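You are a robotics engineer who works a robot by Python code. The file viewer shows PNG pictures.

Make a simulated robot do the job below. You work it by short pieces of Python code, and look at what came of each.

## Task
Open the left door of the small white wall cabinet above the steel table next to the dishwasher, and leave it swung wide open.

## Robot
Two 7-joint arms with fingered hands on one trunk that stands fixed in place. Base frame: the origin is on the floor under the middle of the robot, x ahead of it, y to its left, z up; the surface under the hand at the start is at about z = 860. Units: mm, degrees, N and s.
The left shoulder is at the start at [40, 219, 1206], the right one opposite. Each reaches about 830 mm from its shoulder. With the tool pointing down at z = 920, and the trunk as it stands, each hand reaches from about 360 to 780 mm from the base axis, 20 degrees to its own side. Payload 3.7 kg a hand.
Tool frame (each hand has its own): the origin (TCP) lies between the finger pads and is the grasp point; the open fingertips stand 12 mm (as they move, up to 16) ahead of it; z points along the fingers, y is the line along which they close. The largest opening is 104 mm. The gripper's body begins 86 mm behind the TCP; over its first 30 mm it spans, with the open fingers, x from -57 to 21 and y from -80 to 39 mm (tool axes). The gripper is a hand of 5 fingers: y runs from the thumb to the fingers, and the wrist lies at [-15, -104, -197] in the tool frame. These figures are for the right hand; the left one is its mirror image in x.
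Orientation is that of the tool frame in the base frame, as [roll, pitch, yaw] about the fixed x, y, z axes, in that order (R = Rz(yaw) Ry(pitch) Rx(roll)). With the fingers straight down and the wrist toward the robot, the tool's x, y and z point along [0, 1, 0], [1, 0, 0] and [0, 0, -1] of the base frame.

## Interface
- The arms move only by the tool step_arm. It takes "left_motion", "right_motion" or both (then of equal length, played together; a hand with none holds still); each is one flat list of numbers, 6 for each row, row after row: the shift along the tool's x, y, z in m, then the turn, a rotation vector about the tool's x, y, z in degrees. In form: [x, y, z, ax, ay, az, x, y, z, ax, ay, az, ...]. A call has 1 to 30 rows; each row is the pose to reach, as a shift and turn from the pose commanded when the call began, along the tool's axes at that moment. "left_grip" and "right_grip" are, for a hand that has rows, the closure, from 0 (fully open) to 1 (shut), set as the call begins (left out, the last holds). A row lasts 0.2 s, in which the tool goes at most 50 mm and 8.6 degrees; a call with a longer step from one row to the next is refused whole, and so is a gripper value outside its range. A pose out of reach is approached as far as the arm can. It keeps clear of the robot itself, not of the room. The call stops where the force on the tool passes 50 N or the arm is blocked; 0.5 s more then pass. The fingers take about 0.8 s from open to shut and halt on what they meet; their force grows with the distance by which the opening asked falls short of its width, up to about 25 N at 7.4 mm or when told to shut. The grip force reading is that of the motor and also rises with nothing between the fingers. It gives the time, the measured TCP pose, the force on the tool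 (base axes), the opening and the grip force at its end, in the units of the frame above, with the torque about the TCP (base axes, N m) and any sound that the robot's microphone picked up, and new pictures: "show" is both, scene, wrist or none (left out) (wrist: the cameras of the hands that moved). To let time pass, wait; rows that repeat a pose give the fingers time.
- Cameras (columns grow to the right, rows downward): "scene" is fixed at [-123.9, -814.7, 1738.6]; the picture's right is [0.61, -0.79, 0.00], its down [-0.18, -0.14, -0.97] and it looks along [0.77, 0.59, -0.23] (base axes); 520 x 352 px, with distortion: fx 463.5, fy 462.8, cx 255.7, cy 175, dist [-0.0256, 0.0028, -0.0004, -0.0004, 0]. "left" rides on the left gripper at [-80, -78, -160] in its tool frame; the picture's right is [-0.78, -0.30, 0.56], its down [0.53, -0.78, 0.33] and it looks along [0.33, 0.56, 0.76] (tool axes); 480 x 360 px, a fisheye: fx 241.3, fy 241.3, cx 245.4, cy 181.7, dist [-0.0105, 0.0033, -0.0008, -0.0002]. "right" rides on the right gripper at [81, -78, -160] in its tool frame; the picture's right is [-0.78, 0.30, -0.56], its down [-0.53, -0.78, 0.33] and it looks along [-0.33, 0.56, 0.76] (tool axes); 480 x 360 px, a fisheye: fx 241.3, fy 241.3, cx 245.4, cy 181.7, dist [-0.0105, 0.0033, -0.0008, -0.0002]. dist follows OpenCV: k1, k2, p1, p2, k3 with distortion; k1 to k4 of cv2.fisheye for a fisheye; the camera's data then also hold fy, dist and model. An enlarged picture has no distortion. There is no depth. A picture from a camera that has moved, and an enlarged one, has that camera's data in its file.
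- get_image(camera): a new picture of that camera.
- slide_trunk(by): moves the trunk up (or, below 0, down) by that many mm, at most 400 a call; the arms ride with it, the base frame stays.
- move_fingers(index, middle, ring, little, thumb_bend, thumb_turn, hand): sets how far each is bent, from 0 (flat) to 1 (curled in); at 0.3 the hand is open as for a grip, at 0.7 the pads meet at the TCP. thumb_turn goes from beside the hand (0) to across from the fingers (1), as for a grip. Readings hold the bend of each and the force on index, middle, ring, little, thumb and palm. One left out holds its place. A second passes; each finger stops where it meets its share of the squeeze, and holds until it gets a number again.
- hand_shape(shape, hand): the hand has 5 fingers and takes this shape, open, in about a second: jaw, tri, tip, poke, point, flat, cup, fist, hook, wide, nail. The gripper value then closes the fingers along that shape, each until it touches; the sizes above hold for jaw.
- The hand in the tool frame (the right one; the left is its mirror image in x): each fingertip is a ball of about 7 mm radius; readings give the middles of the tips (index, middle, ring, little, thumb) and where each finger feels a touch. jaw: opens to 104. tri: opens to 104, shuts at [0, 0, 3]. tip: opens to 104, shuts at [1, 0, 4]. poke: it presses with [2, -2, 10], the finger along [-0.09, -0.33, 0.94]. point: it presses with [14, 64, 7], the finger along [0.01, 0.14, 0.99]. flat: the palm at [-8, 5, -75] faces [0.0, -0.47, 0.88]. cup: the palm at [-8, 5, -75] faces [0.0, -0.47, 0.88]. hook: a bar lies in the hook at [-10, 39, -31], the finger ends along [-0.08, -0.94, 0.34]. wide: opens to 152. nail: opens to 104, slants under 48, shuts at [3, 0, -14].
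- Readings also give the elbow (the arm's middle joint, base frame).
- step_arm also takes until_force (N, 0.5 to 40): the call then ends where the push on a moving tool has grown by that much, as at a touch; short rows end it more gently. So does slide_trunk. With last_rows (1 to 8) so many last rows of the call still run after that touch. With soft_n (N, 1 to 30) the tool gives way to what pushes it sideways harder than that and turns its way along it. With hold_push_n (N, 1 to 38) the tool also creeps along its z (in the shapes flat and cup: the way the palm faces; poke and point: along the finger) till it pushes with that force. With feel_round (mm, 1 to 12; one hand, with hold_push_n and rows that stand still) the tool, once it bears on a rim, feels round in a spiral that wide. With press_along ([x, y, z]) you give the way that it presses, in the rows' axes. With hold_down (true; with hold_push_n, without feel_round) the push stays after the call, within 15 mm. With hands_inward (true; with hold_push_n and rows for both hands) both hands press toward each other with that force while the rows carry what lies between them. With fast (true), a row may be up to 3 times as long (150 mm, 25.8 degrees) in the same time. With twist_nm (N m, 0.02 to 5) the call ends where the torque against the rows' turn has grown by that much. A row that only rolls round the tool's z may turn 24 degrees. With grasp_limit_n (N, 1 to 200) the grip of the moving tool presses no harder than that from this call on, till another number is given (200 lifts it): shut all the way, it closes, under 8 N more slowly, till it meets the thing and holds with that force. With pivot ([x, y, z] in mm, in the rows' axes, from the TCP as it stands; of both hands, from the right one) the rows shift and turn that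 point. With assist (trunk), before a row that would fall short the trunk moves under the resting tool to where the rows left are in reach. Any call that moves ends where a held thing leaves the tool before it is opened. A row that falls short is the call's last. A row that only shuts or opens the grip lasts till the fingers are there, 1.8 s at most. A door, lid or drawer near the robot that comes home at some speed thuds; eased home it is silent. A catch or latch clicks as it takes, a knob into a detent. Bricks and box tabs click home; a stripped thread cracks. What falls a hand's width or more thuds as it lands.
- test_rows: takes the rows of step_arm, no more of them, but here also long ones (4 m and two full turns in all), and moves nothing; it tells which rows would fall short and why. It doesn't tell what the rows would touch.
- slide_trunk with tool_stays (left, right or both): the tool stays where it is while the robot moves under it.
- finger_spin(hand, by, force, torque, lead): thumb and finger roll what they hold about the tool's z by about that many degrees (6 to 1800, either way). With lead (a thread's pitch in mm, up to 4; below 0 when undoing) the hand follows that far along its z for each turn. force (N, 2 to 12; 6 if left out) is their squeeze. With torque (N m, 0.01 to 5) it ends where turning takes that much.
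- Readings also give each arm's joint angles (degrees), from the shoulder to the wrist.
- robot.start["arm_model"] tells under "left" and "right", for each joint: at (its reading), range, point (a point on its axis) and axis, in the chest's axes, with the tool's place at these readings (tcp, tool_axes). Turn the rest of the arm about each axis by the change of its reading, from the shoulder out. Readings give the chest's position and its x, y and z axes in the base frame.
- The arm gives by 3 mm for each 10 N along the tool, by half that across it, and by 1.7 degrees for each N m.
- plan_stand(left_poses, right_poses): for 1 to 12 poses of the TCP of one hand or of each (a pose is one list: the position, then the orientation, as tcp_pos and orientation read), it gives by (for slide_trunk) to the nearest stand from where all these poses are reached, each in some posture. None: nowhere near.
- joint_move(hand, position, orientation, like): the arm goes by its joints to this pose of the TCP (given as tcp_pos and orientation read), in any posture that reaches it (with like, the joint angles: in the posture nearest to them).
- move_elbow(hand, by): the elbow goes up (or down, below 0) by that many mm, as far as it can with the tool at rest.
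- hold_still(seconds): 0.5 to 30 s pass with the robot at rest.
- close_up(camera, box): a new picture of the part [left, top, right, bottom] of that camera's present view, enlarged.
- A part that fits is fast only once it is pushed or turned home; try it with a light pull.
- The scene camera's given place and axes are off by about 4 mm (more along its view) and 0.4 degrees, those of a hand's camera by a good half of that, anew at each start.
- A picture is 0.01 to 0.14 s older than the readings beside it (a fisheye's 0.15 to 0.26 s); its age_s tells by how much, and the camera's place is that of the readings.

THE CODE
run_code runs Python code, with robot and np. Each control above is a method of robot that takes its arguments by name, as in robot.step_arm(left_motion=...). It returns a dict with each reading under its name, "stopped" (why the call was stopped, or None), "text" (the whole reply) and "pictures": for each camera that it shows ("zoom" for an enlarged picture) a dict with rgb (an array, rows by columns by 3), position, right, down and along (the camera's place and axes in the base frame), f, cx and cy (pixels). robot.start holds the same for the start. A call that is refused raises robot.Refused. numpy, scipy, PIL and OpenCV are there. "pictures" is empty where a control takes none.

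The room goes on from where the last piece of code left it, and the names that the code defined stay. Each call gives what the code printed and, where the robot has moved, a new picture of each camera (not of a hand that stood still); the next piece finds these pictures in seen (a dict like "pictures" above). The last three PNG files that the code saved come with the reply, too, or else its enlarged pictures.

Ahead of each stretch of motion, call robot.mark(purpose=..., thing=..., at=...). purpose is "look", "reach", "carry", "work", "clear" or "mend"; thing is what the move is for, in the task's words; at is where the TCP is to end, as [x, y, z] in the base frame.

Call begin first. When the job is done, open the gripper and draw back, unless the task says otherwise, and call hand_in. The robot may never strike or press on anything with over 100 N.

Request:
begin()

```text
The code runs in /workdir/runs/start0.
time: 0.0
left_tcp_pos: [357.8, -46.2, 1510.5]
left_orientation: [180.0, 0.1, 90.0]
left_ft_force: [-1.0, 1.0, -0.6]
left_torque: [0.01, 0.01, 0.02]
left_grip_width: 103.6
left_gripper_force: 0.1
left_shape: jaw
left_bend: [0.3, 0.3, 0.3, 0.3, 0.3, 0.97]
left_finger forces: [0.0, 0.0, 0.0, 0.0, 0.1, 0.0]
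left_fingertips: [[-6.7, 58.0, 3.6], [11.4, 58.7, 3.8], [28.0, 60.2, 0.8], [43.3, 56.8, -18.7], [-0.2, -59.3, 2.4]]
left_joint angles: [159.1, -10.0, -97.4, 30.2, 117.9, -110.5, 43.3]
left_elbow: [152.6, 144.4, 1493.0]
right_tcp_pos: [233.2, -356.9, 1510.8]
right_orientation: [179.9, -0.1, 90.1]
right_ft_force: [-0.1, 0.0, 0.6]
right_torque: [0.01, 0.0, -0.01]
right_grip_width: 103.6
right_gripper_force: 0.1
right_shape: jaw
right_bend: [0.3, 0.3, 0.3, 0.3, 0.3, 0.97]
right_finger forces: [0.0, 0.1, 0.0, 0.0, 0.0, 0.0]
right_fingertips: [[6.4, 57.7, 2.7], [-10.3, 58.8, 3.7], [-28.0, 59.7, 0.2], [-43.4, 57.0, -19.6], [0.3, -60.0, 2.1]]
right_joint angles: [14.9, 140.3, 40.1, 66.5, 131.5, -111.7, 12.4]
right_elbow: [-12.1, -415.3, 1450.8]
trunk travel left (down, up): [-442.0, 29.0]
chest position: [0.0, -2.3, 1204.9]
chest axes: [[1.0, 0.0, -0.0002], [0.0, 1.0, 0.0019], [0.0002, -0.0019, 1.0]]
at 0 s; pictures: scene, right, left
```

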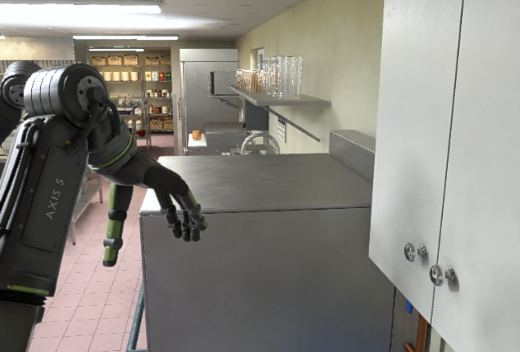

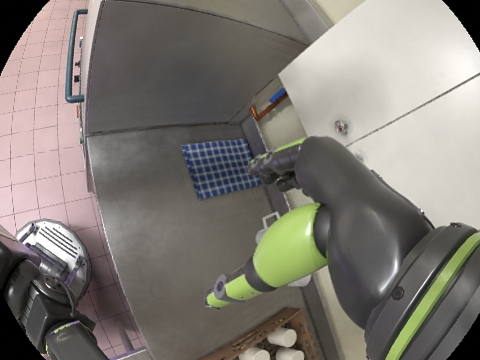

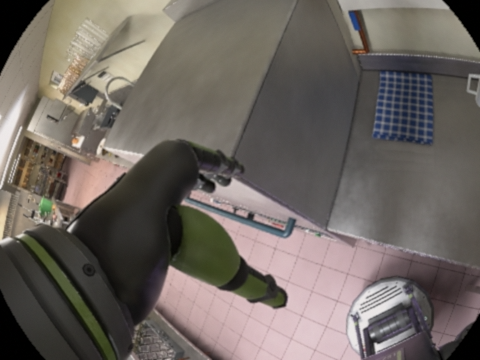

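```python
import numpy as np, cv2, json
from PIL import Image
s=robot.start
print(s.keys())
for k,p in s['pictures'].items():
    print(k,{kk:vv for kk,vv in p.items() if kk!='rgb'})
    Image.fromarray(p['rgb']).resize((p['rgb'].shape[1]*3,p['rgb'].shape[0]*3),Image.LANCZOS).save(f'{k}0.png')
print(json.dumps(s['arm_model']))
```

```text
dict_keys(['stopped', 'text', 'time', 'left_tcp_pos', 'left_orientation', 'left_ft_force', 'left_torque', 'left_grip_width', 'left_gripper_force', 'left_shape', 'left_bend', 'left_finger forces', 'left_fingertips', 'left_joint angles', 'left_elbow', 'right_tcp_pos', 'right_orientation', 'right_ft_force', 'right_torque', 'right_grip_width', 'right_gripper_force', 'right_shape', 'right_bend', 'right_finger forces', 'right_fingertips', 'right_joint angles', 'right_elbow', 'trunk travel left (down, up)', 'chest position', 'chest axes', 'pictures', 'arm_model'])
scene {'position': array([-123.9, -814.7, 1738.6]), 'right': array([ 0.6091, -0.7931,  0.    ]), 'down': array([-0.1819, -0.1397, -0.9733]), 'along': array([ 0.7719,  0.5929, -0.2294]), 'f': 463.5, 'cx': 255.7, 'cy': 175.0, 'fy': 462.8, 'dist': array([-0.0256,  0.0028, -0.0004, -0.0004,  0.    ]), 'model': 'radial', 'age_s': 0.032}
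right {'position': array([ 154.9, -275.7, 1671.4]), 'right': array([ 0.2949, -0.7778,  0.5549]), 'down': array([-0.7776, -0.5329, -0.3337]), 'along': array([ 0.5553, -0.3331, -0.7621]), 'f': 241.3, 'cx': 245.4, 'cy': 181.7, 'fy': 241.3, 'dist': array([-0.0105,  0.0033, -0.0008, -0.0002]), 'model': 'fisheye', 'age_s': 0.172}
left {'position': array([ 281.2, -125.8, 1671.2]), 'right': array([-0.2964, -0.7763, -0.5563]), 'down': array([-0.777 ,  0.5347, -0.3322]), 'along': array([ 0.5553,  0.3338, -0.7617]), 'f': 241.3, 'cx': 245.4, 'cy': 181.7, 'fy': 241.3, 'dist': array([-0.0105,  0.0033, -0.0008, -0.0002]), 'model': 'fisheye', 'age_s': 0.153}
{"left": {"at": [159.09, -9.97, -97.45, 30.2, 117.9, -110.52, 43.34], "range": [[-66.0, 170.0], [-23.0, 147.0], [-147.0, 147.0], [2.0, 144.0], [-164.0, 164.0], [-115.0, 115.0], [-172.0, 172.0]], "point": [[39.7, 153.0, 0.3], [39.7, 221.5, 0.2], [73.2, 205.2, 87.8], [152.4, 147.6, 288.0], [186.1, 102.8, 365.7], [252.6, -24.5, 503.6], [285.7, -24.7, 459.7]], "axis": [[0.0, -1.0, 0.0019], [-0.9342, 0.0007, 0.3567], [-0.3513, 0.1714, -0.9204], [0.9344, 0.127, -0.3329], [-0.3337, 0.6395, -0.6925], [-0.5476, -0.7295, -0.4098], [-0.6017, 0.003, 0.7987]], "slides": [false, false, false, false, false, false, false], "tcp": [357.0, -40.3, 306.4], "tool_axes": [[-0.0008, 1.0, -0.0043], [1.0, 0.0008, -0.0002], [-0.0002, -0.0043, -1.0]]}, "right": {"at": [14.86, 140.26, 40.08, 66.5, 131.51, -111.67, 12.37], "range": [[-66.0, 170.0], [-23.0, 147.0], [-147.0, 147.0], [2.0, 144.0], [-164.0, 164.0], [-115.0, 115.0], [-172.0, 172.0]], "point": [[39.7, -148.3, 0.9], [39.7, -216.8, 1.0], [20.9, -277.5, 71.9], [-10.2, -409.2, 249.0], [28.2, -406.0, 336.7], [128.2, -366.1, 504.2], [161.3, -366.2, 460.3]], "axis": [[0.0, -1.0, 0.0019], [-0.9665, -0.0005,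 -0.2567], [-0.1974, -0.6378, 0.7444], [-0.7479, 0.5889, 0.3063], [0.5025, 0.2008, 0.841], [0.1708, -0.9766, 0.1311], [0.6021, -0.0019, -0.7984]], "slides": [false, false, false, false, false, false, false], "tcp": [232.8, -351.5, 306.9], "tool_axes": [[0.0003, 1.0, -0.0022], [1.0, -0.0003, 0.0004], [0.0004, -0.0022, -1.0]]}}
at 0 s; pictures: scene0.png, right0.png, left0.png
```

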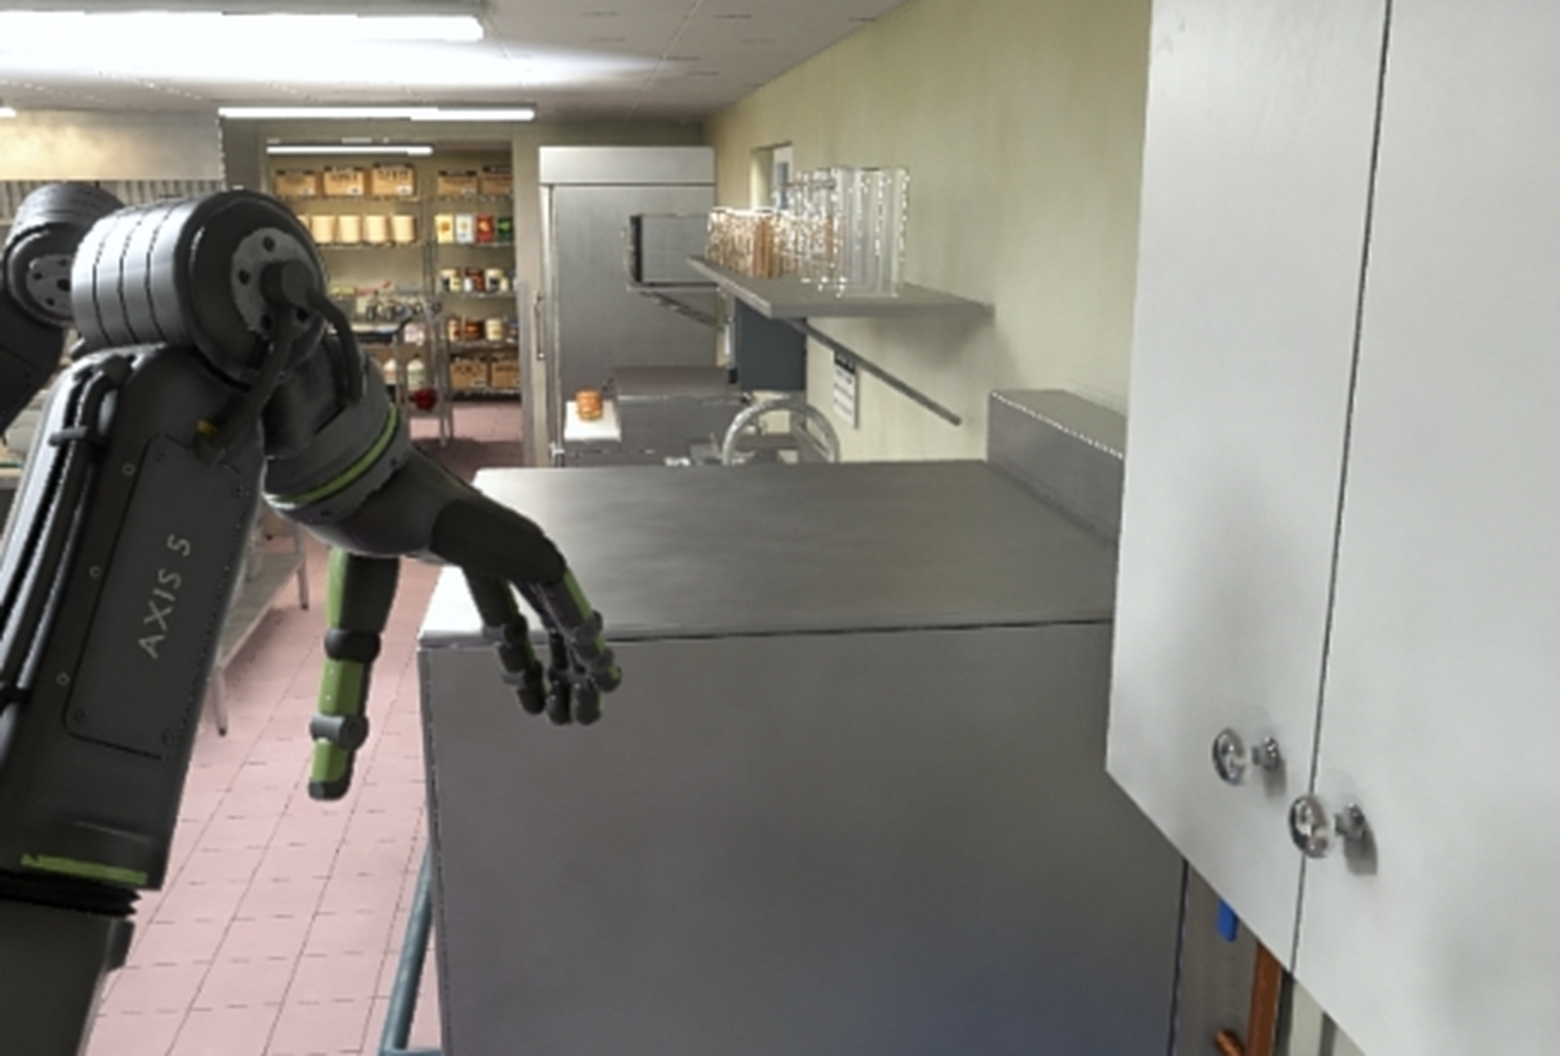

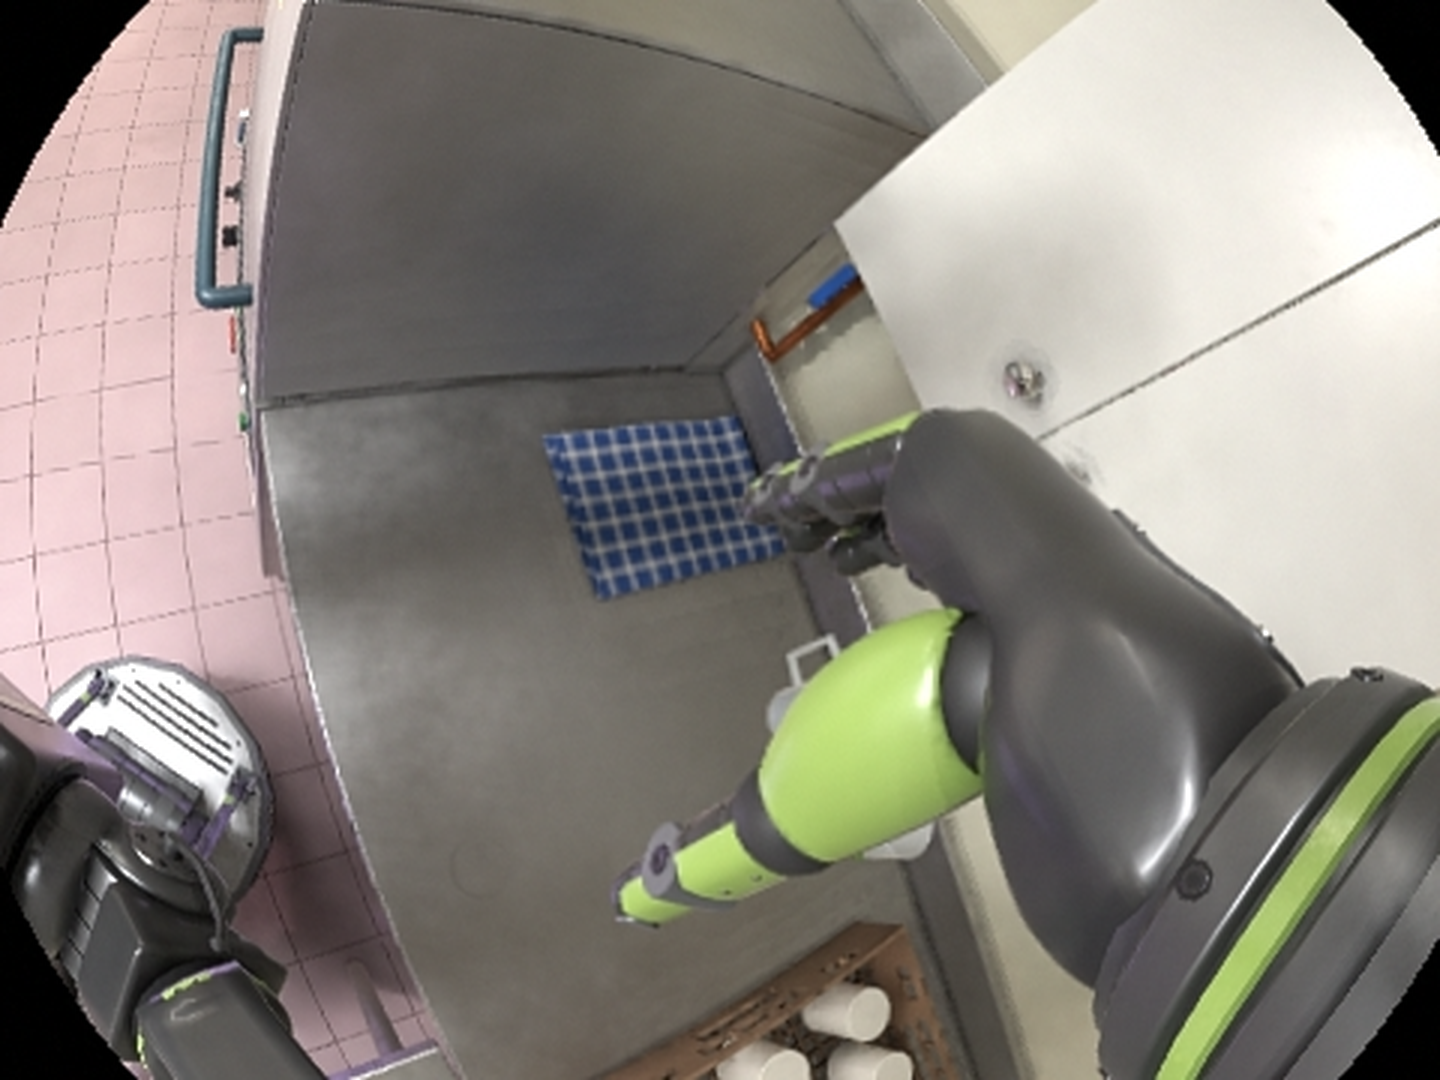

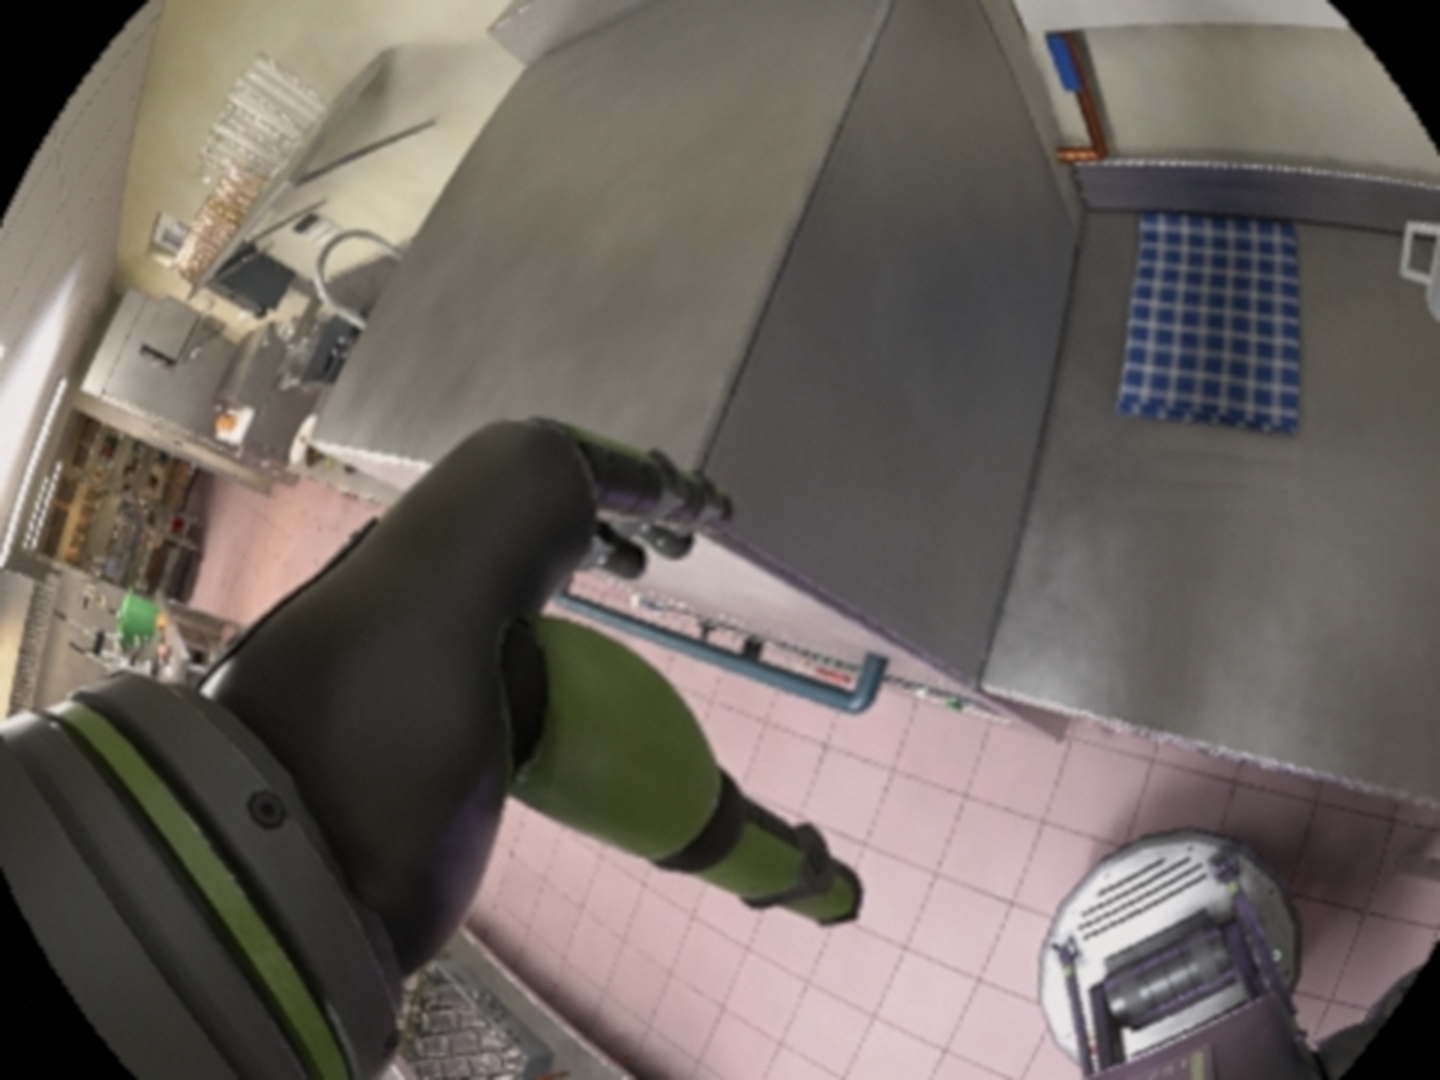

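```python
Z={}
def cu(cam,box,name):
    r=robot.close_up(camera=cam,box=box)
    p=r['pictures']['zoom']
    Z[name]=p
    Image.fromarray(p['rgb']).save(name+'.png')
    print(name,p['rgb'].shape,{kk:vv for kk,vv in p.items() if kk!='rgb'})
    return p
cu('scene',[385,225,475,305],'s_knob')
cu('right',[310,100,380,170],'r_knob')
cu('scene',[350,220,470,352],'s_corner')
```

```text
s_knob (353, 520, 3) {'position': array([-123.9, -814.7, 1738.6]), 'right': array([ 0.6091, -0.7931,  0.    ]), 'down': array([-0.1819, -0.1397, -0.9733]), 'along': array([ 0.7719,  0.5929, -0.2294]), 'f': 2016.4, 'cx': -503.4, 'cy': -218.5, 'age_s': 0.032}
r_knob (480, 480, 3) {'position': array([ 154.9, -275.7, 1671.4]), 'right': array([ 0.2949, -0.7778,  0.5549]), 'down': array([-0.7776, -0.5329, -0.3337]), 'along': array([ 0.5553, -0.3331, -0.7621]), 'f': 1255.5, 'cx': -344.9, 'cy': 521.3, 'age_s': 0.172}
s_corner (353, 520, 3) {'position': array([-123.9, -814.7, 1738.6]), 'right': array([ 0.6091, -0.7931,  0.    ]), 'down': array([-0.1819, -0.1397, -0.9733]), 'along': array([ 0.7719,  0.5929, -0.2294]), 'f': 1222.1, 'cx': -150.1, 'cy': -119.1, 'age_s': 0.032}
at 0 s; pictures: s_knob.png, r_knob.png, s_corner.png
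```

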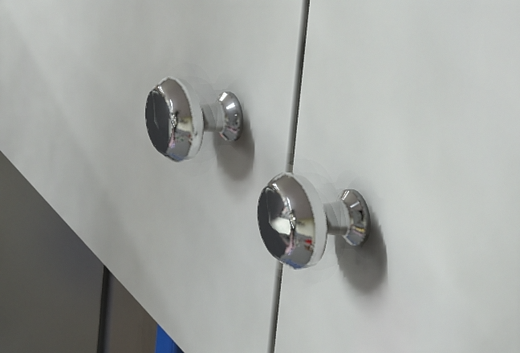

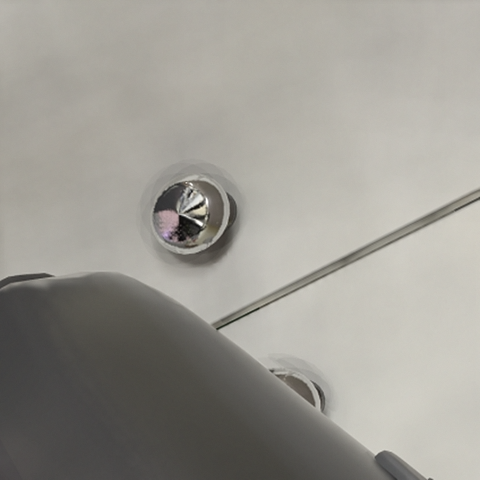

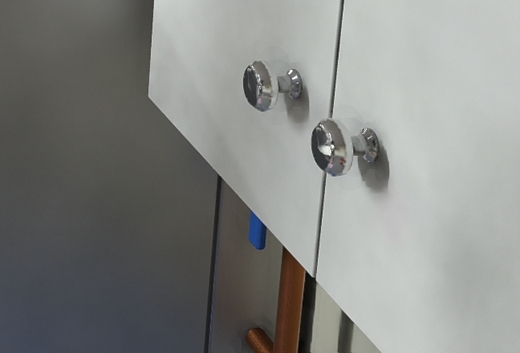

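```python
def ray(p,u,v):
    m=p.get('model')
    K=np.array([[p['f'],0,p['cx']],[0,p.get('fy',p['f']),p['cy']],[0,0,1]])
    pt=np.array([[[u,v]]],float)
    if m=='fisheye':
        # own undistort
        xd=(u-p['cx'])/p['f']; yd=(v-p['cy'])/p['fy']; td=np.hypot(xd,yd); k=p['dist']; t=td
        for i in range(20):
            t=td/(1+k[0]*t**2+k[1]*t**4+k[2]*t**6+k[3]*t**8)
        d=np.array([np.sin(t)*xd/td,np.sin(t)*yd/td,np.cos(t)])
    elif m=='radial':
        x,y=cv2.undistortPoints(pt,K,np.array(p['dist']))[0,0]; d=np.array([x,y,1])
    else:
        d=np.array([(u-p['cx'])/p['f'],(v-p['cy'])/p['f'],1])
    d=d[0]*np.array(p['right'])+d[1]*np.array(p['down'])+d[2]*np.array(p['along'])
    return np.array(p['position'],float),d/np.linalg.norm(d)
def tri(rs):
    A=np.zeros((3,3));b=np.zeros(3)
    for o,d in rs:
        M=np.eye(3)-np.outer(d,d);A+=M;b+=M@o
    X=np.linalg.solve(A,b)
    return X.round(1),[round(float(np.linalg.norm(np.cross(X-o,d))),1) for o,d in rs]
def proj(p,X):
    X=np.array(X,float)-p['position']; c=np.array([X@p['right'],X@p['down'],X@p['along']])
    m=p.get('model')
    if m=='fisheye':
        r=np.hypot(c[0],c[1]);t=np.arctan2(r,c[2]);k=p['dist'];td=t*(1+k[0]*t**2+k[1]*t**4+k[2]*t**6+k[3]*t**8)
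        return np.array([p['cx']+p['f']*td*c[0]/r,p['cy']+p['fy']*td*c[1]/r])
    x,y=c[0]/c[2],c[1]/c[2]
    if m=='radial':
        k=p['dist'];r2=x*x+y*y;s_=1+k[0]*r2+k[1]*r2*r2
        x,y=x*s_+2*k[2]*x*y+k[3]*(r2+2*x*x),y*s_+k[2]*(r2+2*y*y)+2*k[3]*x*y
    return np.array([p['cx']+p['f']*x,p['cy']+p.get('fy',p['f'])*y])
def onz(r,z):
    o,d=r; return (o+d*(z-o[2])/d[2]).round(1)
P0=s['pictures']
print('knob head',tri([ray(Z['s_knob'],175,119),ray(Z['r_knob'],190,214)]))
print('knob front',tri([ray(Z['s_knob'],158,120),ray(Z['r_knob'],180,213)]))
print('knob base',tri([ray(Z['s_knob'],231,116),ray(Z['r_knob'],208,214)]))
c,e=tri([ray(Z['s_corner'],149,96),ray(P0['right'],836/3-.33,221/3-.33)]);print('corner',c,e)
print('split bottom',onz(ray(Z['s_corner'],314,278),c[2]))
print('right bottom',onz(ray(Z['s_corner'],381,352),c[2]))
print('bottom edge (right cam)',onz(ray(P0['right'],920/3-.33,408/3-.33),c[2]))
print('bottom edge (left cam)',onz(ray(P0['left'],1050/3-.33,30/3-.33),c[2]),onz(ray(P0['left'],1350/3-.33,30/3-.33),c[2]))
print('dw front top corner',tri([ray(P0['scene'],420/3,645/3),ray(P0['left'],700/3,510/3)]))
print('dw far top corner',tri([ray(P0['scene'],478/3,468/3),ray(P0['left'],310/3,440/3)]))
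print('dw table corner',tri([ray(P0['right'],265/3,408/3),ray(P0['left'],985/3,688/3)]))
print('dw table back corner',tri([ray(P0['right'],722/3,372/3),ray(P0['left'],1085/3,208/3)]))
print('cloth',tri([ray(P0['right'],545/3,436/3),ray(P0['left'],1118/3,415/3)]),tri([ray(P0['right'],598/3,599/3),ray(P0['left'],1298/3,432/3)]))
cu('right',[250,0,350,100],'r_corner')
cu('scene',[330,0,520,130],'s_top')
cu('left',[290,0,400,80],'l_corner')
```

```text
knob head (array([ 637.2, -571.5, 1424.3]), [1.1, 1.1])
knob front (array([ 633.4, -566.1, 1423.7]), [1.0, 1.0])
knob base (array([ 655.6, -587.5, 1422.2]), [0.2, 0.2])
corner [ 842.4 -408.5 1305.1] [1.9, 1.9]
split bottom [ 626.1 -619.  1305.1]
right bottom [ 569.1 -675.3 1305.1]
bottom edge (right cam) [ 677.5 -562.4 1305.1]
bottom edge (left cam) [ 818.  -423.3 1305.1] [ 623.3 -613.7 1305.1]
dw front top corner (array([ 505.1,   -0. , 1409.9]), [2.2, 2.2])
dw far top corner (array([ 977.6,  477.2, 1415.4]), [3.6, 3.6])
dw table corner (array([492.5,  -8.1, 914.2]), [2.9, 2.9])
dw table back corner (array([1020.4, -495. ,  860.2]), [1.0, 1.0])
cloth (array([ 698.3, -308.4,  881. ]), [3.4, 3.4]) (array([ 541.5, -471.7,  885.1]), [0.5, 0.5])
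r_corner (480, 480, 3) {'position': array([ 154.9, -275.7, 1671.4]), 'right': array([ 0.2949, -0.7778,  0.5549]), 'down': array([-0.7776, -0.5329, -0.3337]), 'along': array([ 0.5553, -0.3331, -0.7621]), 'f': 701.2, 'cx': 23.6, 'cy': 727.0, 'age_s': 0.172}
s_top (353, 520, 3) {'position': array([-123.9, -814.7, 1738.6]), 'right': array([ 0.6091, -0.7931,  0.    ]), 'down': array([-0.1819, -0.1397, -0.9733]), 'along': array([ 0.7719,  0.5929, -0.2294]), 'f': 1238.2, 'cx': -196.9, 'cy': 473.6, 'age_s': 0.032}
l_corner (480, 480, 3) {'position': array([ 281.2, -125.8, 1671.2]), 'right': array([-0.2964, -0.7763, -0.5563]), 'down': array([-0.777 ,  0.5347, -0.3322]), 'along': array([ 0.5553,  0.3338, -0.7617]), 'f': 598.1, 'cx': -119.7, 'cy': 728.4, 'age_s': 0.153}
at 0 s; pictures: r_corner.png, s_top.png, l_corner.png
```

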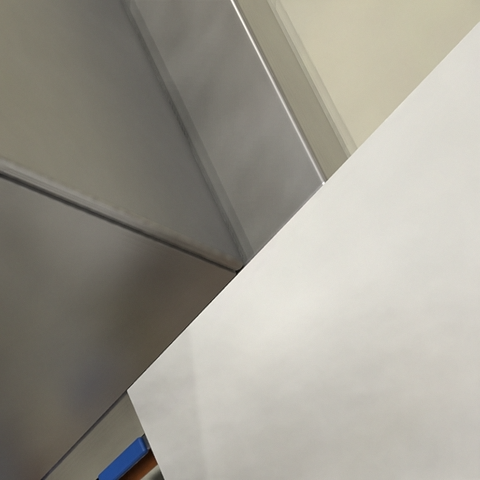

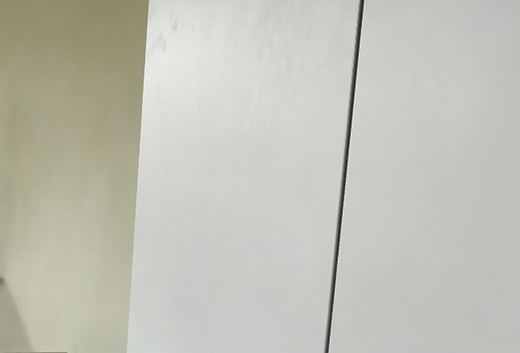

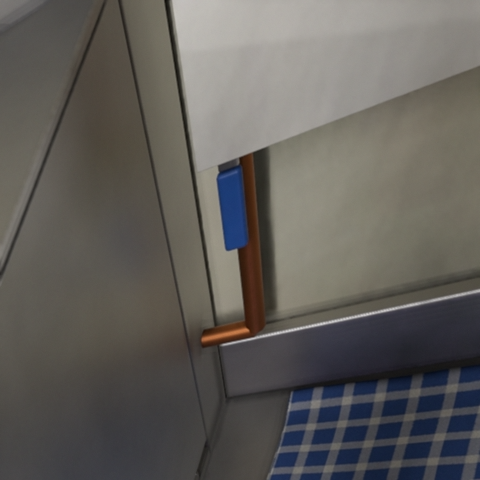

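```python
from scipy.spatial.transform import Rotation as Rot, Slerp
def Rrpy(o): return Rot.from_euler('xyz',o,degrees=True).as_matrix()
def rpy(R): return Rot.from_matrix(R).as_euler('xyz',degrees=True)
def dirv(a): return np.array([np.cos(np.radians(a)),np.sin(np.radians(a)),0.])
def Rz(a): return Rot.from_euler('z',a,degrees=True).as_matrix()
def Rhand(yaw,pitch=0,roll=0):
    z=dirv(yaw);y=np.array([0,0,1.]);x=np.cross(y,z)
    R=np.c_[x,y,z]
    return R@Rot.from_euler('x',pitch,degrees=True).as_matrix()@Rot.from_euler('z',roll,degrees=True).as_matrix()
def rows(p0,R0,poses):
    out=[]
    for p,R in poses:
        out+=list(R0.T@(np.array(p)-p0)/1000)+list(Rot.from_matrix(R0.T@R).as_rotvec(degrees=True))
    return [float(v) for v in out]
def cur(r): return np.array(r['right_tcp_pos'],float),Rrpy(r['right_orientation'])
WA=44.5
U=dirv(WA);N=dirv(WA+90)
H=np.array([842.4,-408.5,0.])
K=np.array([637.2,-571.5,1424.3])
def swing(p,R,th,H=H):
    return H+Rz(-th)@(p-H),Rz(-th)@R
p0,R0=cur(s)
for yaw in (-45,-35):
    Rg=Rhand(yaw)
    pre=K-Rg[:,2]*90
    seq=[(pre,Rg),(K,Rg)]+[swing(K,Rg,t) for t in (10,20,30,40,45)]
    seq+=[(np.array([490,-390,1424.]),Rhand(-40)),(np.array([500,-470,1424.]),Rhand(0)),(np.array([580,-460,1424.]),Rhand(20)),(np.array([590,-350,1424.]),Rhand(25)),(np.array([645,-240,1424.]),Rhand(30))]
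    r=robot.test_rows(right_motion=rows(p0,R0,seq))
    print(yaw,r['text'])
```

```text
-45 right hand would fall short: row 6, 7, 8, 10, 11, 12 (row 6: joint 1, 2 at its end (1 is at the shoulder); short by 10.0 mm and 2.0 degrees; another posture of the arm reaches the last pose; with assist the robot looks for a place from which the rows are in reach)
right fingertips at the last pose, as now bent (base frame): [[645.0, -233.0, 1481.0], [654.0, -247.0, 1482.0], [659.0, -264.0, 1482.0], [650.0, -287.0, 1480.0], [647.0, -239.0, 1364.0]]
-35 right hand would fall short: row 7, 10, 11, 12 (row 7: joint 1, 2, 6 at its end (1 is at the shoulder); short by 8.0 mm and 2.0 degrees; another posture of the arm reaches the last pose; with assist the robot looks for a place from which the rows are in reach)
right fingertips at the last pose, as now bent (base frame): [[645.0, -233.0, 1481.0], [654.0, -247.0, 1482.0], [659.0, -264.0, 1482.0], [650.0, -287.0, 1480.0], [647.0, -239.0, 1364.0]]
at 0 s; pictures: scene
```

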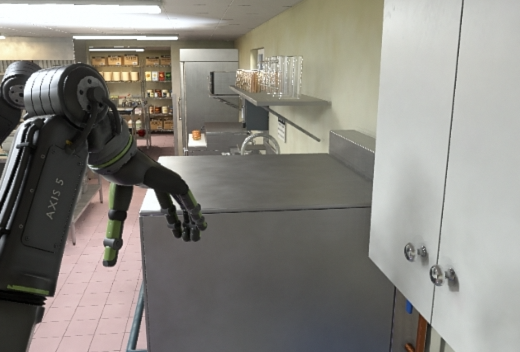

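```python
from scipy.optimize import least_squares
AM=s['arm_model']['right']
CP=np.array(s['chest position']);CA=np.array(s['chest axes']).T
at=np.array(AM['at']);PT=np.array(AM['point']);AX=np.array(AM['axis']);AX/=np.linalg.norm(AX,axis=1)[:,None];RG=np.array(AM['range'])
TA=Rot.from_matrix(np.array(AM['tool_axes']).T).as_matrix();TC=np.array(AM['tcp'])
def fk(q,dz=0):
    R=np.eye(3);t=np.zeros(3);pts=[]
    for i in range(7):
        pts.append(R@PT[i]+t)
        Ri=Rot.from_rotvec(AX[i]*np.radians(q[i]-at[i])).as_matrix()
        t=R@(PT[i]-Ri@PT[i])+t;R=R@Ri
    p=R@TC+t
    f=lambda v:CA@v+CP+[0,0,dz]
    return f(p),CA@R@TA,np.array([f(v) for v in pts])
print(fk(at)[0],rpy(fk(at)[1]))
def ik(p,R,q0,w=0.02,dz=0):
    def res(q):
        pp,RR,_=fk(q,dz)
        return np.r_[pp-p,Rot.from_matrix(RR@R.T).as_rotvec(degrees=True)*3,w*(q-q0)]
    r=least_squares(res,np.clip(q0,RG[:,0]+1.1,RG[:,1]-1.1),bounds=(RG[:,0]+1,RG[:,1]-1))
    return r.x,np.linalg.norm(r.fun[:6])
rng=np.random.default_rng(0)
Rg=Rhand(-36);pre=K-Rg[:,2]*90
sol=[]
for i in range(60):
    q,e=ik(pre,Rg,rng.uniform(RG[:,0],RG[:,1]),w=0.001)
    if e<1: sol.append(q)
sol.sort(key=lambda q:np.abs(q-at).max())
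for q in sol: print(q.round(),fk(q)[2][3].round())
```

```text
[ 232.86138 -354.38311 1511.08559] [1.79988555e+02 1.71886553e-02 8.99828004e+01]
[ 63.   7.  32. 100.   8. -31. -35.] [ 326. -267. 1076.]
[ 66.   2.  36. 100.  13. -32. -46.] [ 335. -244. 1089.]
[ 67.   1.  38. 100.  14. -32. -49.] [ 337. -236. 1095.]
[ 68.  -1.  40. 100.  16. -33. -55.] [ 340. -225. 1103.]
[-16. 137.  -1. 100. -10. -73. 139.] [ 122. -435. 1424.]
[ 73.  -7.  47. 100.  21. -36. -68.] [ 347. -198. 1128.]
[ 52.  36.   7. 100. -20. -35.  28.] [ 253. -407. 1063.]
[ 81. -12.  57. 100.  25. -40. -83.] [ 351. -168. 1168.]
[  52.   52.   -8.  100.  153.   42. -127.] [ 209. -467. 1100.]
[  53.   54.  -10.  100.  153.   43. -124.] [ 204. -472. 1105.]
[-39. 108.  49. 100. -23. -63. 105.] [ 122. -515. 1286.]
[ 129.   74. -116.  100.  -25.  -61.  100.] [ 127. -519. 1265.]
[-52. 106.  66. 100. -25. -61.  99.] [ 128. -519. 1263.]
[ 125.   74. -111.  100.  -25.  -60.   99.] [ 128. -519. 1259.]
[-61. 105.  76. 100. -25. -60.  97.] [ 131. -520. 1251.]
[ 118.   75. -103.  100.  -26.  -60.   96.] [ 131. -520. 1250.]
[-65. 105.  81. 100. -26. -59.  95.] [ 132. -520. 1245.]
[ 52.  48.  -4. 100. -26. -40.  47.] [ 219. -454. 1089.]
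[ 52.  49.  -6. 100. -26. -41.  50.] [ 215. -459. 1093.]
[105.  75. -86. 100. -26. -58.  92.] [ 137. -521. 1232.]
[ 94.  75. -74. 100. -27. -57.  89.] [ 141. -520. 1219.]
[ 91.  74. -70. 100. -27. -56.  88.] [ 143. -520. 1214.]
[ 53.  53. -10. 100. -27. -43.  55.] [ 205. -471. 1104.]
[ 77.  72. -53. 100. -28. -54.  83.] [ 152. -516. 1193.]
[ 75.  72. -50. 100. -28. -53.  82.] [ 153. -515. 1189.]
[ 133.  -13.  121.  100.   22.  -65. -147.] [ 276. -163. 1411.]
[ 62.  66. -31. 100. -28. -50.  73.] [ 169. -505. 1157.]
[ 135.   73. -123.  100.  -24.  -62.  102.] [ 125. -518. 1274.]
[  70.   70.  -42.  100.  152.   52. -101.] [ 159. -512. 1177.]
[102.  75. -83. 100. 153.  58. -88.] [ 138. -521. 1229.]
[111.  75. -94. 100. 154.  59. -86.] [ 134. -521. 1241.]
[-65. 105.  81. 100. 154.  59. -85.] [ 132. -520. 1245.]
[  53.   31.   10.  100.  163.   34. -161.] [ 266. -387. 1058.]
[-18. 123.  14. 100. 163.  69. -57.] [ 114. -482. 1368.]
[-18. 123.  14. 100. 163.  69. -57.] [ 114. -482. 1368.]
[  92.  -18.   71.  100. -152.   46.   80.] [ 347. -141. 1225.]
[ 134.  -13.  122.  100. -159.   65.   31.] [ 273. -166. 1415.]
[  69.   -2.   41.  100. -163.   34.  124.] [ 342. -221. 1106.]
[  69.   -2.   41.  100. -163.   34.  124.] [ 342. -221. 1106.]
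[  69.   -2.   41.  100. -163.   34.  124.] [ 342. -221. 1106.]
at 0 s; pictures: none, as the robot has not moved
```

```python
def handpts(p,R):
    L=np.array([[6,59,3],[-43,57,-19],[0,-60,2],[81,-78,-160],[-57,39,-100],[21,39,-100],[-57,-80,-100],[-15,-104,-197]])
    return p+L@R.T
def report(qs):
    for q in qs:
        p,R,pts=fk(q);hp=np.r_[handpts(p,R),pts[3:]]
        dn=((hp-H)@N).min(); du=((hp-np.array([505,0,0]))@U).max()
        dl=np.linalg.norm(hp-np.array([358,-46,1540]),axis=1).min()
        print(q.round(),'tcp',p.round(),'z',R[:,2].round(2),'el',pts[3].round(),'cab %.0f dw %.0f left %.0f'%(dn,-du,dl))
for back in (110,):
  pre=K-Rg[:,2]*back
  for q0 in ([52,36,7,100,-20,-35,28],[63,7,32,100,8,-31,-35],[53,54,-10,100,153,43,-124],[70,70,-42,100,152,52,-101]):
    q,e=ik(pre,Rg,np.array(q0,float))
    print('---',q.round(),e)
    report([at+(q-at)*t for t in np.linspace(0,1,11)])
```

```text
--- [ 50.  36.   7. 105. -19. -39.  27.] 0.0013223430200873713
[  15.  140.   40.   66.  132. -112.   12.] tcp [ 233. -354. 1511.] z [ 0. -0. -1.] el [ -10. -412. 1453.] cab 395 dw 396 left 308
[  18.  130.   37.   70.  116. -104.   14.] tcp [ 264. -444. 1490.] z [ 0.15  0.01 -0.99] el [ -12. -455. 1412.] cab 311 dw 445 left 368
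[ 22. 119.  33.  74. 101. -97.  15.] tcp [ 293. -527. 1459.] z [ 0.28 -0.02 -0.96] el [  -7. -490. 1365.] cab 236 dw 491 left 409
[ 25. 109.  30.  78.  86. -90.  17.] tcp [ 324. -597. 1423.] z [ 0.38 -0.09 -0.92] el [   7. -516. 1315.] cab 171 dw 524 left 446
[ 29.  99.  27.  82.  71. -82.  18.] tcp [ 358. -648. 1388.] z [ 0.46 -0.19 -0.87] el [  28. -531. 1264.] cab 117 dw 524 left 475
[ 32.  88.  23.  86.  56. -75.  20.] tcp [ 397. -679. 1359.] z [ 0.52 -0.29 -0.8 ] el [  56. -536. 1214.] cab 72 dw 508 left 493
[ 36.  78.  20.  90.  41. -68.  21.] tcp [ 438. -687. 1341.] z [ 0.59 -0.39 -0.71] el [  90. -531. 1168.] cab 42 dw 477 left 497
[ 40.  67.  17.  94.  26. -61.  23.] tcp [ 480. -671. 1339.] z [ 0.66 -0.48 -0.58] el [ 128. -514. 1128.] cab 30 dw 433 left 486
[ 43.  57.  14.  97.  11. -53.  24.] tcp [ 517. -634. 1353.] z [ 0.73 -0.54 -0.42] el [ 169. -488. 1096.] cab 41 dw 381 left 462
[ 47.  47.  10. 101.  -4. -46.  26.] tcp [ 542. -578. 1383.] z [ 0.78 -0.58 -0.22] el [ 209. -452. 1072.] cab 75 dw 325 left 424
[ 50.  36.   7. 105. -19. -39.  27.] tcp [ 548. -507. 1424.] z [ 0.81 -0.59  0.  ] el [ 248. -409. 1058.] cab 134 dw 271 left 374
--- [ 62.   5.  32. 105.   7. -34. -35.] 0.0012604031438050451
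[  15.  140.   40.   66.  132. -112.   12.] tcp [ 233. -354. 1511.] z [ 0. -0. -1.] el [ -10. -412. 1453.] cab 395 dw 396 left 308
[  20.  127.   39.   70.  119. -104.    8.] tcp [ 257. -441. 1491.] z [ 0.2   0.03 -0.98] el [ -13. -466. 1399.] cab 319 dw 442 left 390
[ 24. 113.  38.  74. 107. -96.   3.] tcp [ 287. -517. 1462.] z [ 0.38  0.02 -0.93] el [  -2. -506. 1336.] cab 248 dw 477 left 439
[ 29. 100.  38.  78.  94. -88.  -2.] tcp [ 323. -577. 1428.] z [ 0.53 -0.01 -0.85] el [  22. -530. 1270.] cab 185 dw 497 left 476
[ 34.  86.  37.  82.  82. -81.  -7.] tcp [ 366. -618. 1394.] z [ 0.66 -0.06 -0.75] el [  58. -536. 1206.] cab 133 dw 500 left 500
[ 38.  73.  36.  86.  69. -73. -11.] tcp [ 413. -640. 1368.] z [ 0.76 -0.13 -0.64] el [ 104. -525. 1150.] cab 93 dw 486 left 511
[ 43.  59.  35.  90.  57. -65. -16.] tcp [ 460. -641. 1352.] z [ 0.83 -0.22 -0.52] el [ 156. -497. 1104.] cab 69 dw 458 left 507
[ 48.  45.  34.  94.  44. -57. -21.] tcp [ 502. -626. 1351.] z [ 0.87 -0.31 -0.38] el [ 209. -453. 1073.] cab 61 dw 422 left 491
[ 52.  32.  33.  97.  32. -50. -25.] tcp [ 534. -595. 1364.] z [ 0.88 -0.4  -0.25] el [ 258. -396. 1058.] cab 70 dw 382 left 462
[ 57.  18.  33. 101.  19. -42. -30.] tcp [ 550. -554. 1390.] z [ 0.86 -0.49 -0.12] el [ 299. -329. 1058.] cab 94 dw 326 left 423
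[ 62.   5.  32. 105.   7. -34. -35.] tcp [ 548. -507. 1424.] z [ 0.81 -0.59  0.  ] el [ 325. -257. 1071.] cab 134 dw 271 left 374
--- [  51.   55.  -10.  105.  154.   47. -125.] 0.0013687740972630716
[  15.  140.   40.   66.  132. -112.   12.] tcp [ 233. -354. 1511.] z [ 0. -0. -1.] el [ -10. -412. 1453.] cab 395 dw 396 left 308
[ 18. 132.  35.  70. 134. -96.  -1.] tcp [ 276. -386. 1507.] z [ 0.24  0.04 -0.97] el [ -14. -448. 1419.] cab 350 dw 381 left 322
[ 22. 123.  30.  74. 136. -80. -15.] tcp [ 318. -412. 1508.] z [ 0.49  0.1  -0.87] el [ -13. -479. 1381.] cab 314 dw 370 left 339
[ 26. 115.  25.  78. 138. -64. -29.] tcp [ 358. -436. 1513.] z [ 0.71  0.16 -0.69] el [  -5. -504. 1340.] cab 283 dw 364 left 360
[ 29. 106.  20.  82. 141. -48. -43.] tcp [ 393. -458. 1521.] z [ 0.88  0.18 -0.45] el [  10. -522. 1298.] cab 256 dw 364 left 385
[ 33.  98.  15.  86. 143. -33. -56.] tcp [ 423. -481. 1527.] z [ 0.97  0.14 -0.19] el [  30. -533. 1256.] cab 229 dw 368 left 414
[ 36.  89.  10.  90. 145. -17. -70.] tcp [ 450. -503. 1528.] z [1.   0.03 0.03] el [  56. -536. 1216.] cab 190 dw 373 left 427
[ 40.  81.   5.  94. 148.  -1. -84.] tcp [ 475. -522. 1518.] z [ 0.98 -0.13  0.17] el [  87. -532. 1180.] cab 158 dw 375 left 424
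[ 44.  72.   0.  97. 150.  15. -98.] tcp [ 500. -532. 1497.] z [ 0.93 -0.31  0.21] el [ 121. -521. 1149.] cab 135 dw 368 left 411
[  47.   64.   -5.  101.  152.   31. -111.] tcp [ 525. -529. 1465.] z [ 0.87 -0.47  0.14] el [ 158. -503. 1123.] cab 126 dw 324 left 394
[  51.   55.  -10.  105.  154.   47. -125.] tcp [ 548. -507. 1424.] z [ 0.81 -0.59  0.  ] el [ 195. -477. 1104.] cab 134 dw 271 left 374
--- [  69.   72.  -42.  105.  154.   56. -102.] 0.0012504130244734137
[  15.  140.   40.   66.  132. -112.   12.] tcp [ 233. -354. 1511.] z [ 0. -0. -1.] el [ -10. -412. 1453.] cab 395 dw 396 left 308
[ 20. 133.  32.  70. 134. -95.   1.] tcp [ 274. -390. 1510.] z [ 0.25  0.04 -0.97] el [ -23. -442. 1423.] cab 347 dw 388 left 331
[ 26. 127.  24.  74. 136. -78. -11.] tcp [ 314. -424. 1512.] z [ 0.48  0.09 -0.87] el [ -29. -469. 1390.] cab 303 dw 384 left 358
[ 31. 120.  15.  78. 138. -62. -22.] tcp [ 353. -456. 1515.] z [ 0.69  0.12 -0.71] el [ -28. -492. 1354.] cab 265 dw 384 left 388
[ 37. 113.   7.  82. 140. -45. -33.] tcp [ 388. -485. 1518.] z [ 0.85  0.11 -0.51] el [ -19. -510. 1319.] cab 231 dw 386 left 420
[ 42. 106.  -1.  86. 143. -28. -45.] tcp [ 421. -510. 1519.] z [ 0.95  0.07 -0.29] el [  -4. -524. 1284.] cab 201 dw 389 left 439
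[ 47.  99.  -9.  90. 145. -11. -56.] tcp [ 452. -529. 1514.] z [ 0.99 -0.03 -0.1 ] el [  18. -533. 1253.] cab 176 dw 389 left 436
[ 53.  93. -17.  94. 147.   5. -68.] tcp [ 481. -542. 1502.] z [ 0.99 -0.16  0.03] el [  45. -536. 1225.] cab 150 dw 384 left 426
[ 58.  86. -26.  97. 149.  22. -79.] tcp [ 507. -543. 1483.] z [ 0.95 -0.31  0.09] el [  77. -535. 1204.] cab 130 dw 370 left 411
[ 64.  79. -34. 101. 151.  39. -91.] tcp [ 531. -532. 1456.] z [ 0.89 -0.46  0.08] el [ 112. -528. 1188.] cab 124 dw 327 left 393
[  69.   72.  -42.  105.  154.   56. -102.] tcp [ 548. -507. 1424.] z [ 0.81 -0.59  0.  ] el [ 148. -517. 1180.] cab 134 dw 271 left 374
at 0 s; pictures: none, as the robot has not moved
```

```python
def ikm(p,R,q0,w=0.02,wm=0.3,dz=0):
    def res(q):
        pp,RR,_=fk(q,dz)
        m=np.maximum(0,15-np.minimum(q-RG[:,0],RG[:,1]-q))
        return np.r_[pp-p,Rot.from_matrix(RR@R.T).as_rotvec(degrees=True)*3,w*(q-q0),w*wm*m*3]
    r=least_squares(res,np.clip(q0,RG[:,0]+1.1,RG[:,1]-1.1),bounds=(RG[:,0]+1,RG[:,1]-1))
    return r.x,np.linalg.norm(r.fun[:6])
def run_seq(q,seq):
    pp,RR,_=fk(q)
    for p,R in seq:
        sl=Slerp([0,1],Rot.from_matrix([RR,R]))
        for t in np.linspace(0,1,5)[1:]:
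            q,e=ikm(pp+(p-pp)*t,sl(t).as_matrix(),q)
        pp,RR=p,R
        print(np.round(p),q.round(),'err %.1f'%e,'el',fk(q)[2][3].round())
Rg=Rhand(-36);pre=K-Rg[:,2]*110
seq=[(K,Rg)]+[swing(K,Rg,t) for t in (10,20,30,40,45)]
seq+=[(np.array([520,-350,1424.]),Rhand(-65)),(np.array([490,-400,1424.]),Rhand(-40)),(np.array([500,-460,1424.]),Rhand(-10)),(np.array([580,-460,1424.]),Rhand(10)),(np.array([590,-350,1424.]),Rhand(20)),(np.array([645,-240,1424.]),Rhand(30))]
for q0 in ([51,55,-10,105,154,47,-125],[69,72,-42,105,154,56,-102],[62,5,32,105,7,-34,-35],[50,36,7,105,-19,-39,27]):
    q,e=ik(pre,Rg,np.array(q0,float));print('---',q.round());run_seq(q,seq)
```

```text
--- [  51.   55.  -10.  105.  154.   47. -125.]
[ 637. -572. 1424.] [  64.   45.  -12.   75.  140.   26. -118.] err 0.0 el [ 252. -441. 1124.]
[ 612. -533. 1424.] [  62.   41.  -14.   85.  135.   42. -125.] err 0.0 el [ 262. -424. 1108.]
[ 594. -491. 1424.] [  63.   35.  -17.   90.  125.   55. -131.] err 0.0 el [ 283. -395. 1102.]
[ 583. -447. 1424.] [  66.   27.  -22.   88.  113.   66. -135.] err 0.0 el [ 308. -358. 1105.]
[ 580. -401. 1424.] [  70.   20.  -28.   80.  102.   76. -137.] err 0.0 el [ 330. -316. 1119.]
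[ 582. -379. 1424.] [  73.   16.  -30.   74.   97.   80. -137.] err 0.0 el [ 339. -294. 1131.]
[ 520. -350. 1424.] [  63.   20.  -27.  105.  111.   77. -150.] err 0.0 el [ 316. -319. 1086.]
[ 490. -400. 1424.] [  52.   37.   -9.  125.  149.   65. -149.] err 0.0 el [ 254. -406. 1063.]
[ 500. -460. 1424.] [ 51.  94. -30. 115. 152.  36. -67.] err 0.0 el [  42. -536. 1226.]
[ 580. -460. 1424.] [ 52.  66. -13.  88. 132.  -5. -60.] err 0.0 el [ 157. -507. 1139.]
[ 590. -350. 1424.] [ 61.  63. -28.  95. 134.   1. -57.] err 0.0 el [ 181. -498. 1149.]
[ 645. -240. 1424.] [ 70.  45. -34.  86. 131.  -4. -61.] err 0.0 el [ 264. -435. 1142.]
--- [  69.   72.  -42.  105.  154.   56. -102.]
[ 637. -572. 1424.] [ 75.  59. -43.  75. 140.  37. -93.] err 0.0 el [ 214. -483. 1176.]
[ 612. -533. 1424.] [  75.   57.  -44.   85.  142.   55. -106.] err 0.0 el [ 223. -477. 1170.]
[ 594. -491. 1424.] [  76.   50.  -46.   90.  137.   70. -116.] err 0.0 el [ 250. -454. 1167.]
[ 583. -447. 1424.] [  79.   42.  -50.   88.  130.   83. -124.] err 0.0 el [ 284. -419. 1169.]
[ 580. -401. 1424.] [  82.   32.  -54.   80.  121.   92. -130.] err 0.0 el [ 316. -373. 1179.]
[ 582. -379. 1424.] [  84.   27.  -56.   74.  117.   96. -132.] err 0.0 el [ 330. -347. 1186.]
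[ 520. -350. 1424.] [  78.   36.  -52.  105.  126.   97. -139.] err 0.0 el [ 301. -395. 1164.]
[ 490. -400. 1424.] [  67.   61.  -37.  125.  153.   79. -123.] err 0.0 el [ 197. -491. 1157.]
[ 500. -460. 1424.] [ 57.  93. -35. 115. 152.  35. -68.] err 0.0 el [  43. -536. 1223.]
[ 580. -460. 1424.] [ 52.  65. -12.  88. 129.  -6. -56.] err 0.0 el [ 159. -506. 1137.]
[ 590. -350. 1424.] [ 61.  63. -28.  95. 131.   1. -53.] err 0.0 el [ 180. -498. 1149.]
[ 645. -240. 1424.] [ 70.  45. -33.  86. 127.  -4. -57.] err 0.0 el [ 264. -434. 1140.]
--- [ 62.   5.  32. 105.   7. -34. -35.]
[ 637. -572. 1424.] [ 69.  16.  28.  75.  14. -15. -36.] err 0.0 el [ 327. -317. 1111.]
[ 612. -533. 1424.] [ 71.  -0.  36.  85.  -4. -14. -42.] err 0.0 el [ 344. -229. 1115.]
[ 594. -491. 1424.] [ 75. -16.  44.  90. -18.  -4. -50.] err 0.0 el [ 342. -146. 1138.]
[ 583. -447. 1424.] [  73.  -22.   39.   88.   36.   13. -114.] err 0.0 el [ 330. -112. 1133.]
[ 580. -401. 1424.] [  70.  -21.   28.   80.   37.   34. -118.] err 0.0 el [ 327. -113. 1121.]
[ 582. -379. 1424.] [  70.  -19.   21.   74.   40.   45. -122.] err 0.0 el [ 331. -125. 1119.]
[ 520. -350. 1424.] [  58.  -22.   11.  105.   81.   31. -156.] err 0.0 el [ 300. -104. 1064.]
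[ 490. -400. 1424.] [  51.   19.    3.  125.  150.   55. -168.] err 0.0 el [ 285. -321. 1032.]
[ 500. -460. 1424.] [ 50.  94. -30. 115. 152.  36. -67.] err 0.0 el [  42. -536. 1226.]
[ 580. -460. 1424.] [ 52.  66. -13.  88. 133.  -5. -60.] err 0.0 el [ 157. -507. 1139.]
[ 590. -350. 1424.] [ 61.  63. -28.  95. 135.   1. -57.] err 0.0 el [ 181. -498. 1148.]
[ 645. -240. 1424.] [ 70.  45. -34.  86. 132.  -4. -61.] err 0.0 el [ 264. -435. 1142.]
--- [ 50.  36.   7. 105. -19. -39.  27.]
[ 637. -572. 1424.] [ 63.  32.   7.  75. -27. -18.  29.] err 0.0 el [ 288. -389. 1103.]
[ 612. -533. 1424.] [ 61.  21.  11.  85. -45. -26.  27.] err 0.0 el [ 308. -335. 1080.]
[ 594. -491. 1424.] [ 61.  11.  10.  90. -66. -33.  31.] err 0.0 el [ 322. -282. 1073.]
[ 583. -447. 1424.] [ 62.   5.   4.  88. -86. -43.  38.] err 0.0 el [ 328. -250. 1076.]
[ 580. -401. 1424.] [  65.    2.   -3.   80. -101.  -55.   43.] err 0.0 el [ 336. -227. 1090.]
[ 582. -379. 1424.] [  68.   -0.   -6.   74. -107.  -62.   45.] err 0.0 el [ 341. -215. 1103.]
[ 520. -350. 1424.] [ 56.  -5.  -4. 105. -86. -49.  23.] err 0.0 el [ 314. -190. 1047.]
[ 490. -400. 1424.] [ 51.  13.   6. 125. -29. -52.   5.] err 0.0 el [ 293. -293. 1028.]
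[ 500. -460. 1424.] [ 41.  41.  22. 115.  31. -38.   6.] err 0.0 el [ 209. -432. 1042.]
[ 580. -460. 1424.] [ 51.  49.   8.  88.  88. -23. -33.] err 0.0 el [ 212. -459. 1090.]
[ 590. -350. 1424.] [ 53.  42.   1.  95.  79. -22. -21.] err 0.0 el [ 239. -433. 1081.]
[ 645. -240. 1424.] [ 62.  29.  -9.  86.  86. -22. -34.] err 0.0 el [ 296. -370. 1093.]
at 0 s; pictures: none, as the robot has not moved
```

```python
Rg=Rhand(-36);pre=K-Rg[:,2]*100
q,e=ik(pre,Rg,np.array([52,57,-14,103,150,46,-120.]));print(q.round())
robot.mark(purpose='reach',thing='knob of the left cabinet door',at=[float(v) for v in K.round()])
r=robot.joint_move(hand='right',position=[float(v) for v in pre],orientation=[float(v) for v in rpy(Rg)],like=[float(v) for v in q])
print(r['text'])
```

```text
[  53.   58.  -14.  103.  153.   46. -120.]
Traceback (most recent call last):
  File "code8", line 5, in <module>
    r=robot.joint_move(hand='right',position=[float(v) for v in pre],orientation=[float(v) for v in rpy(Rg)],like=[float(v) for v in q])
Refused: it found no way there; nothing moved
at 0 s; pictures: scene
```

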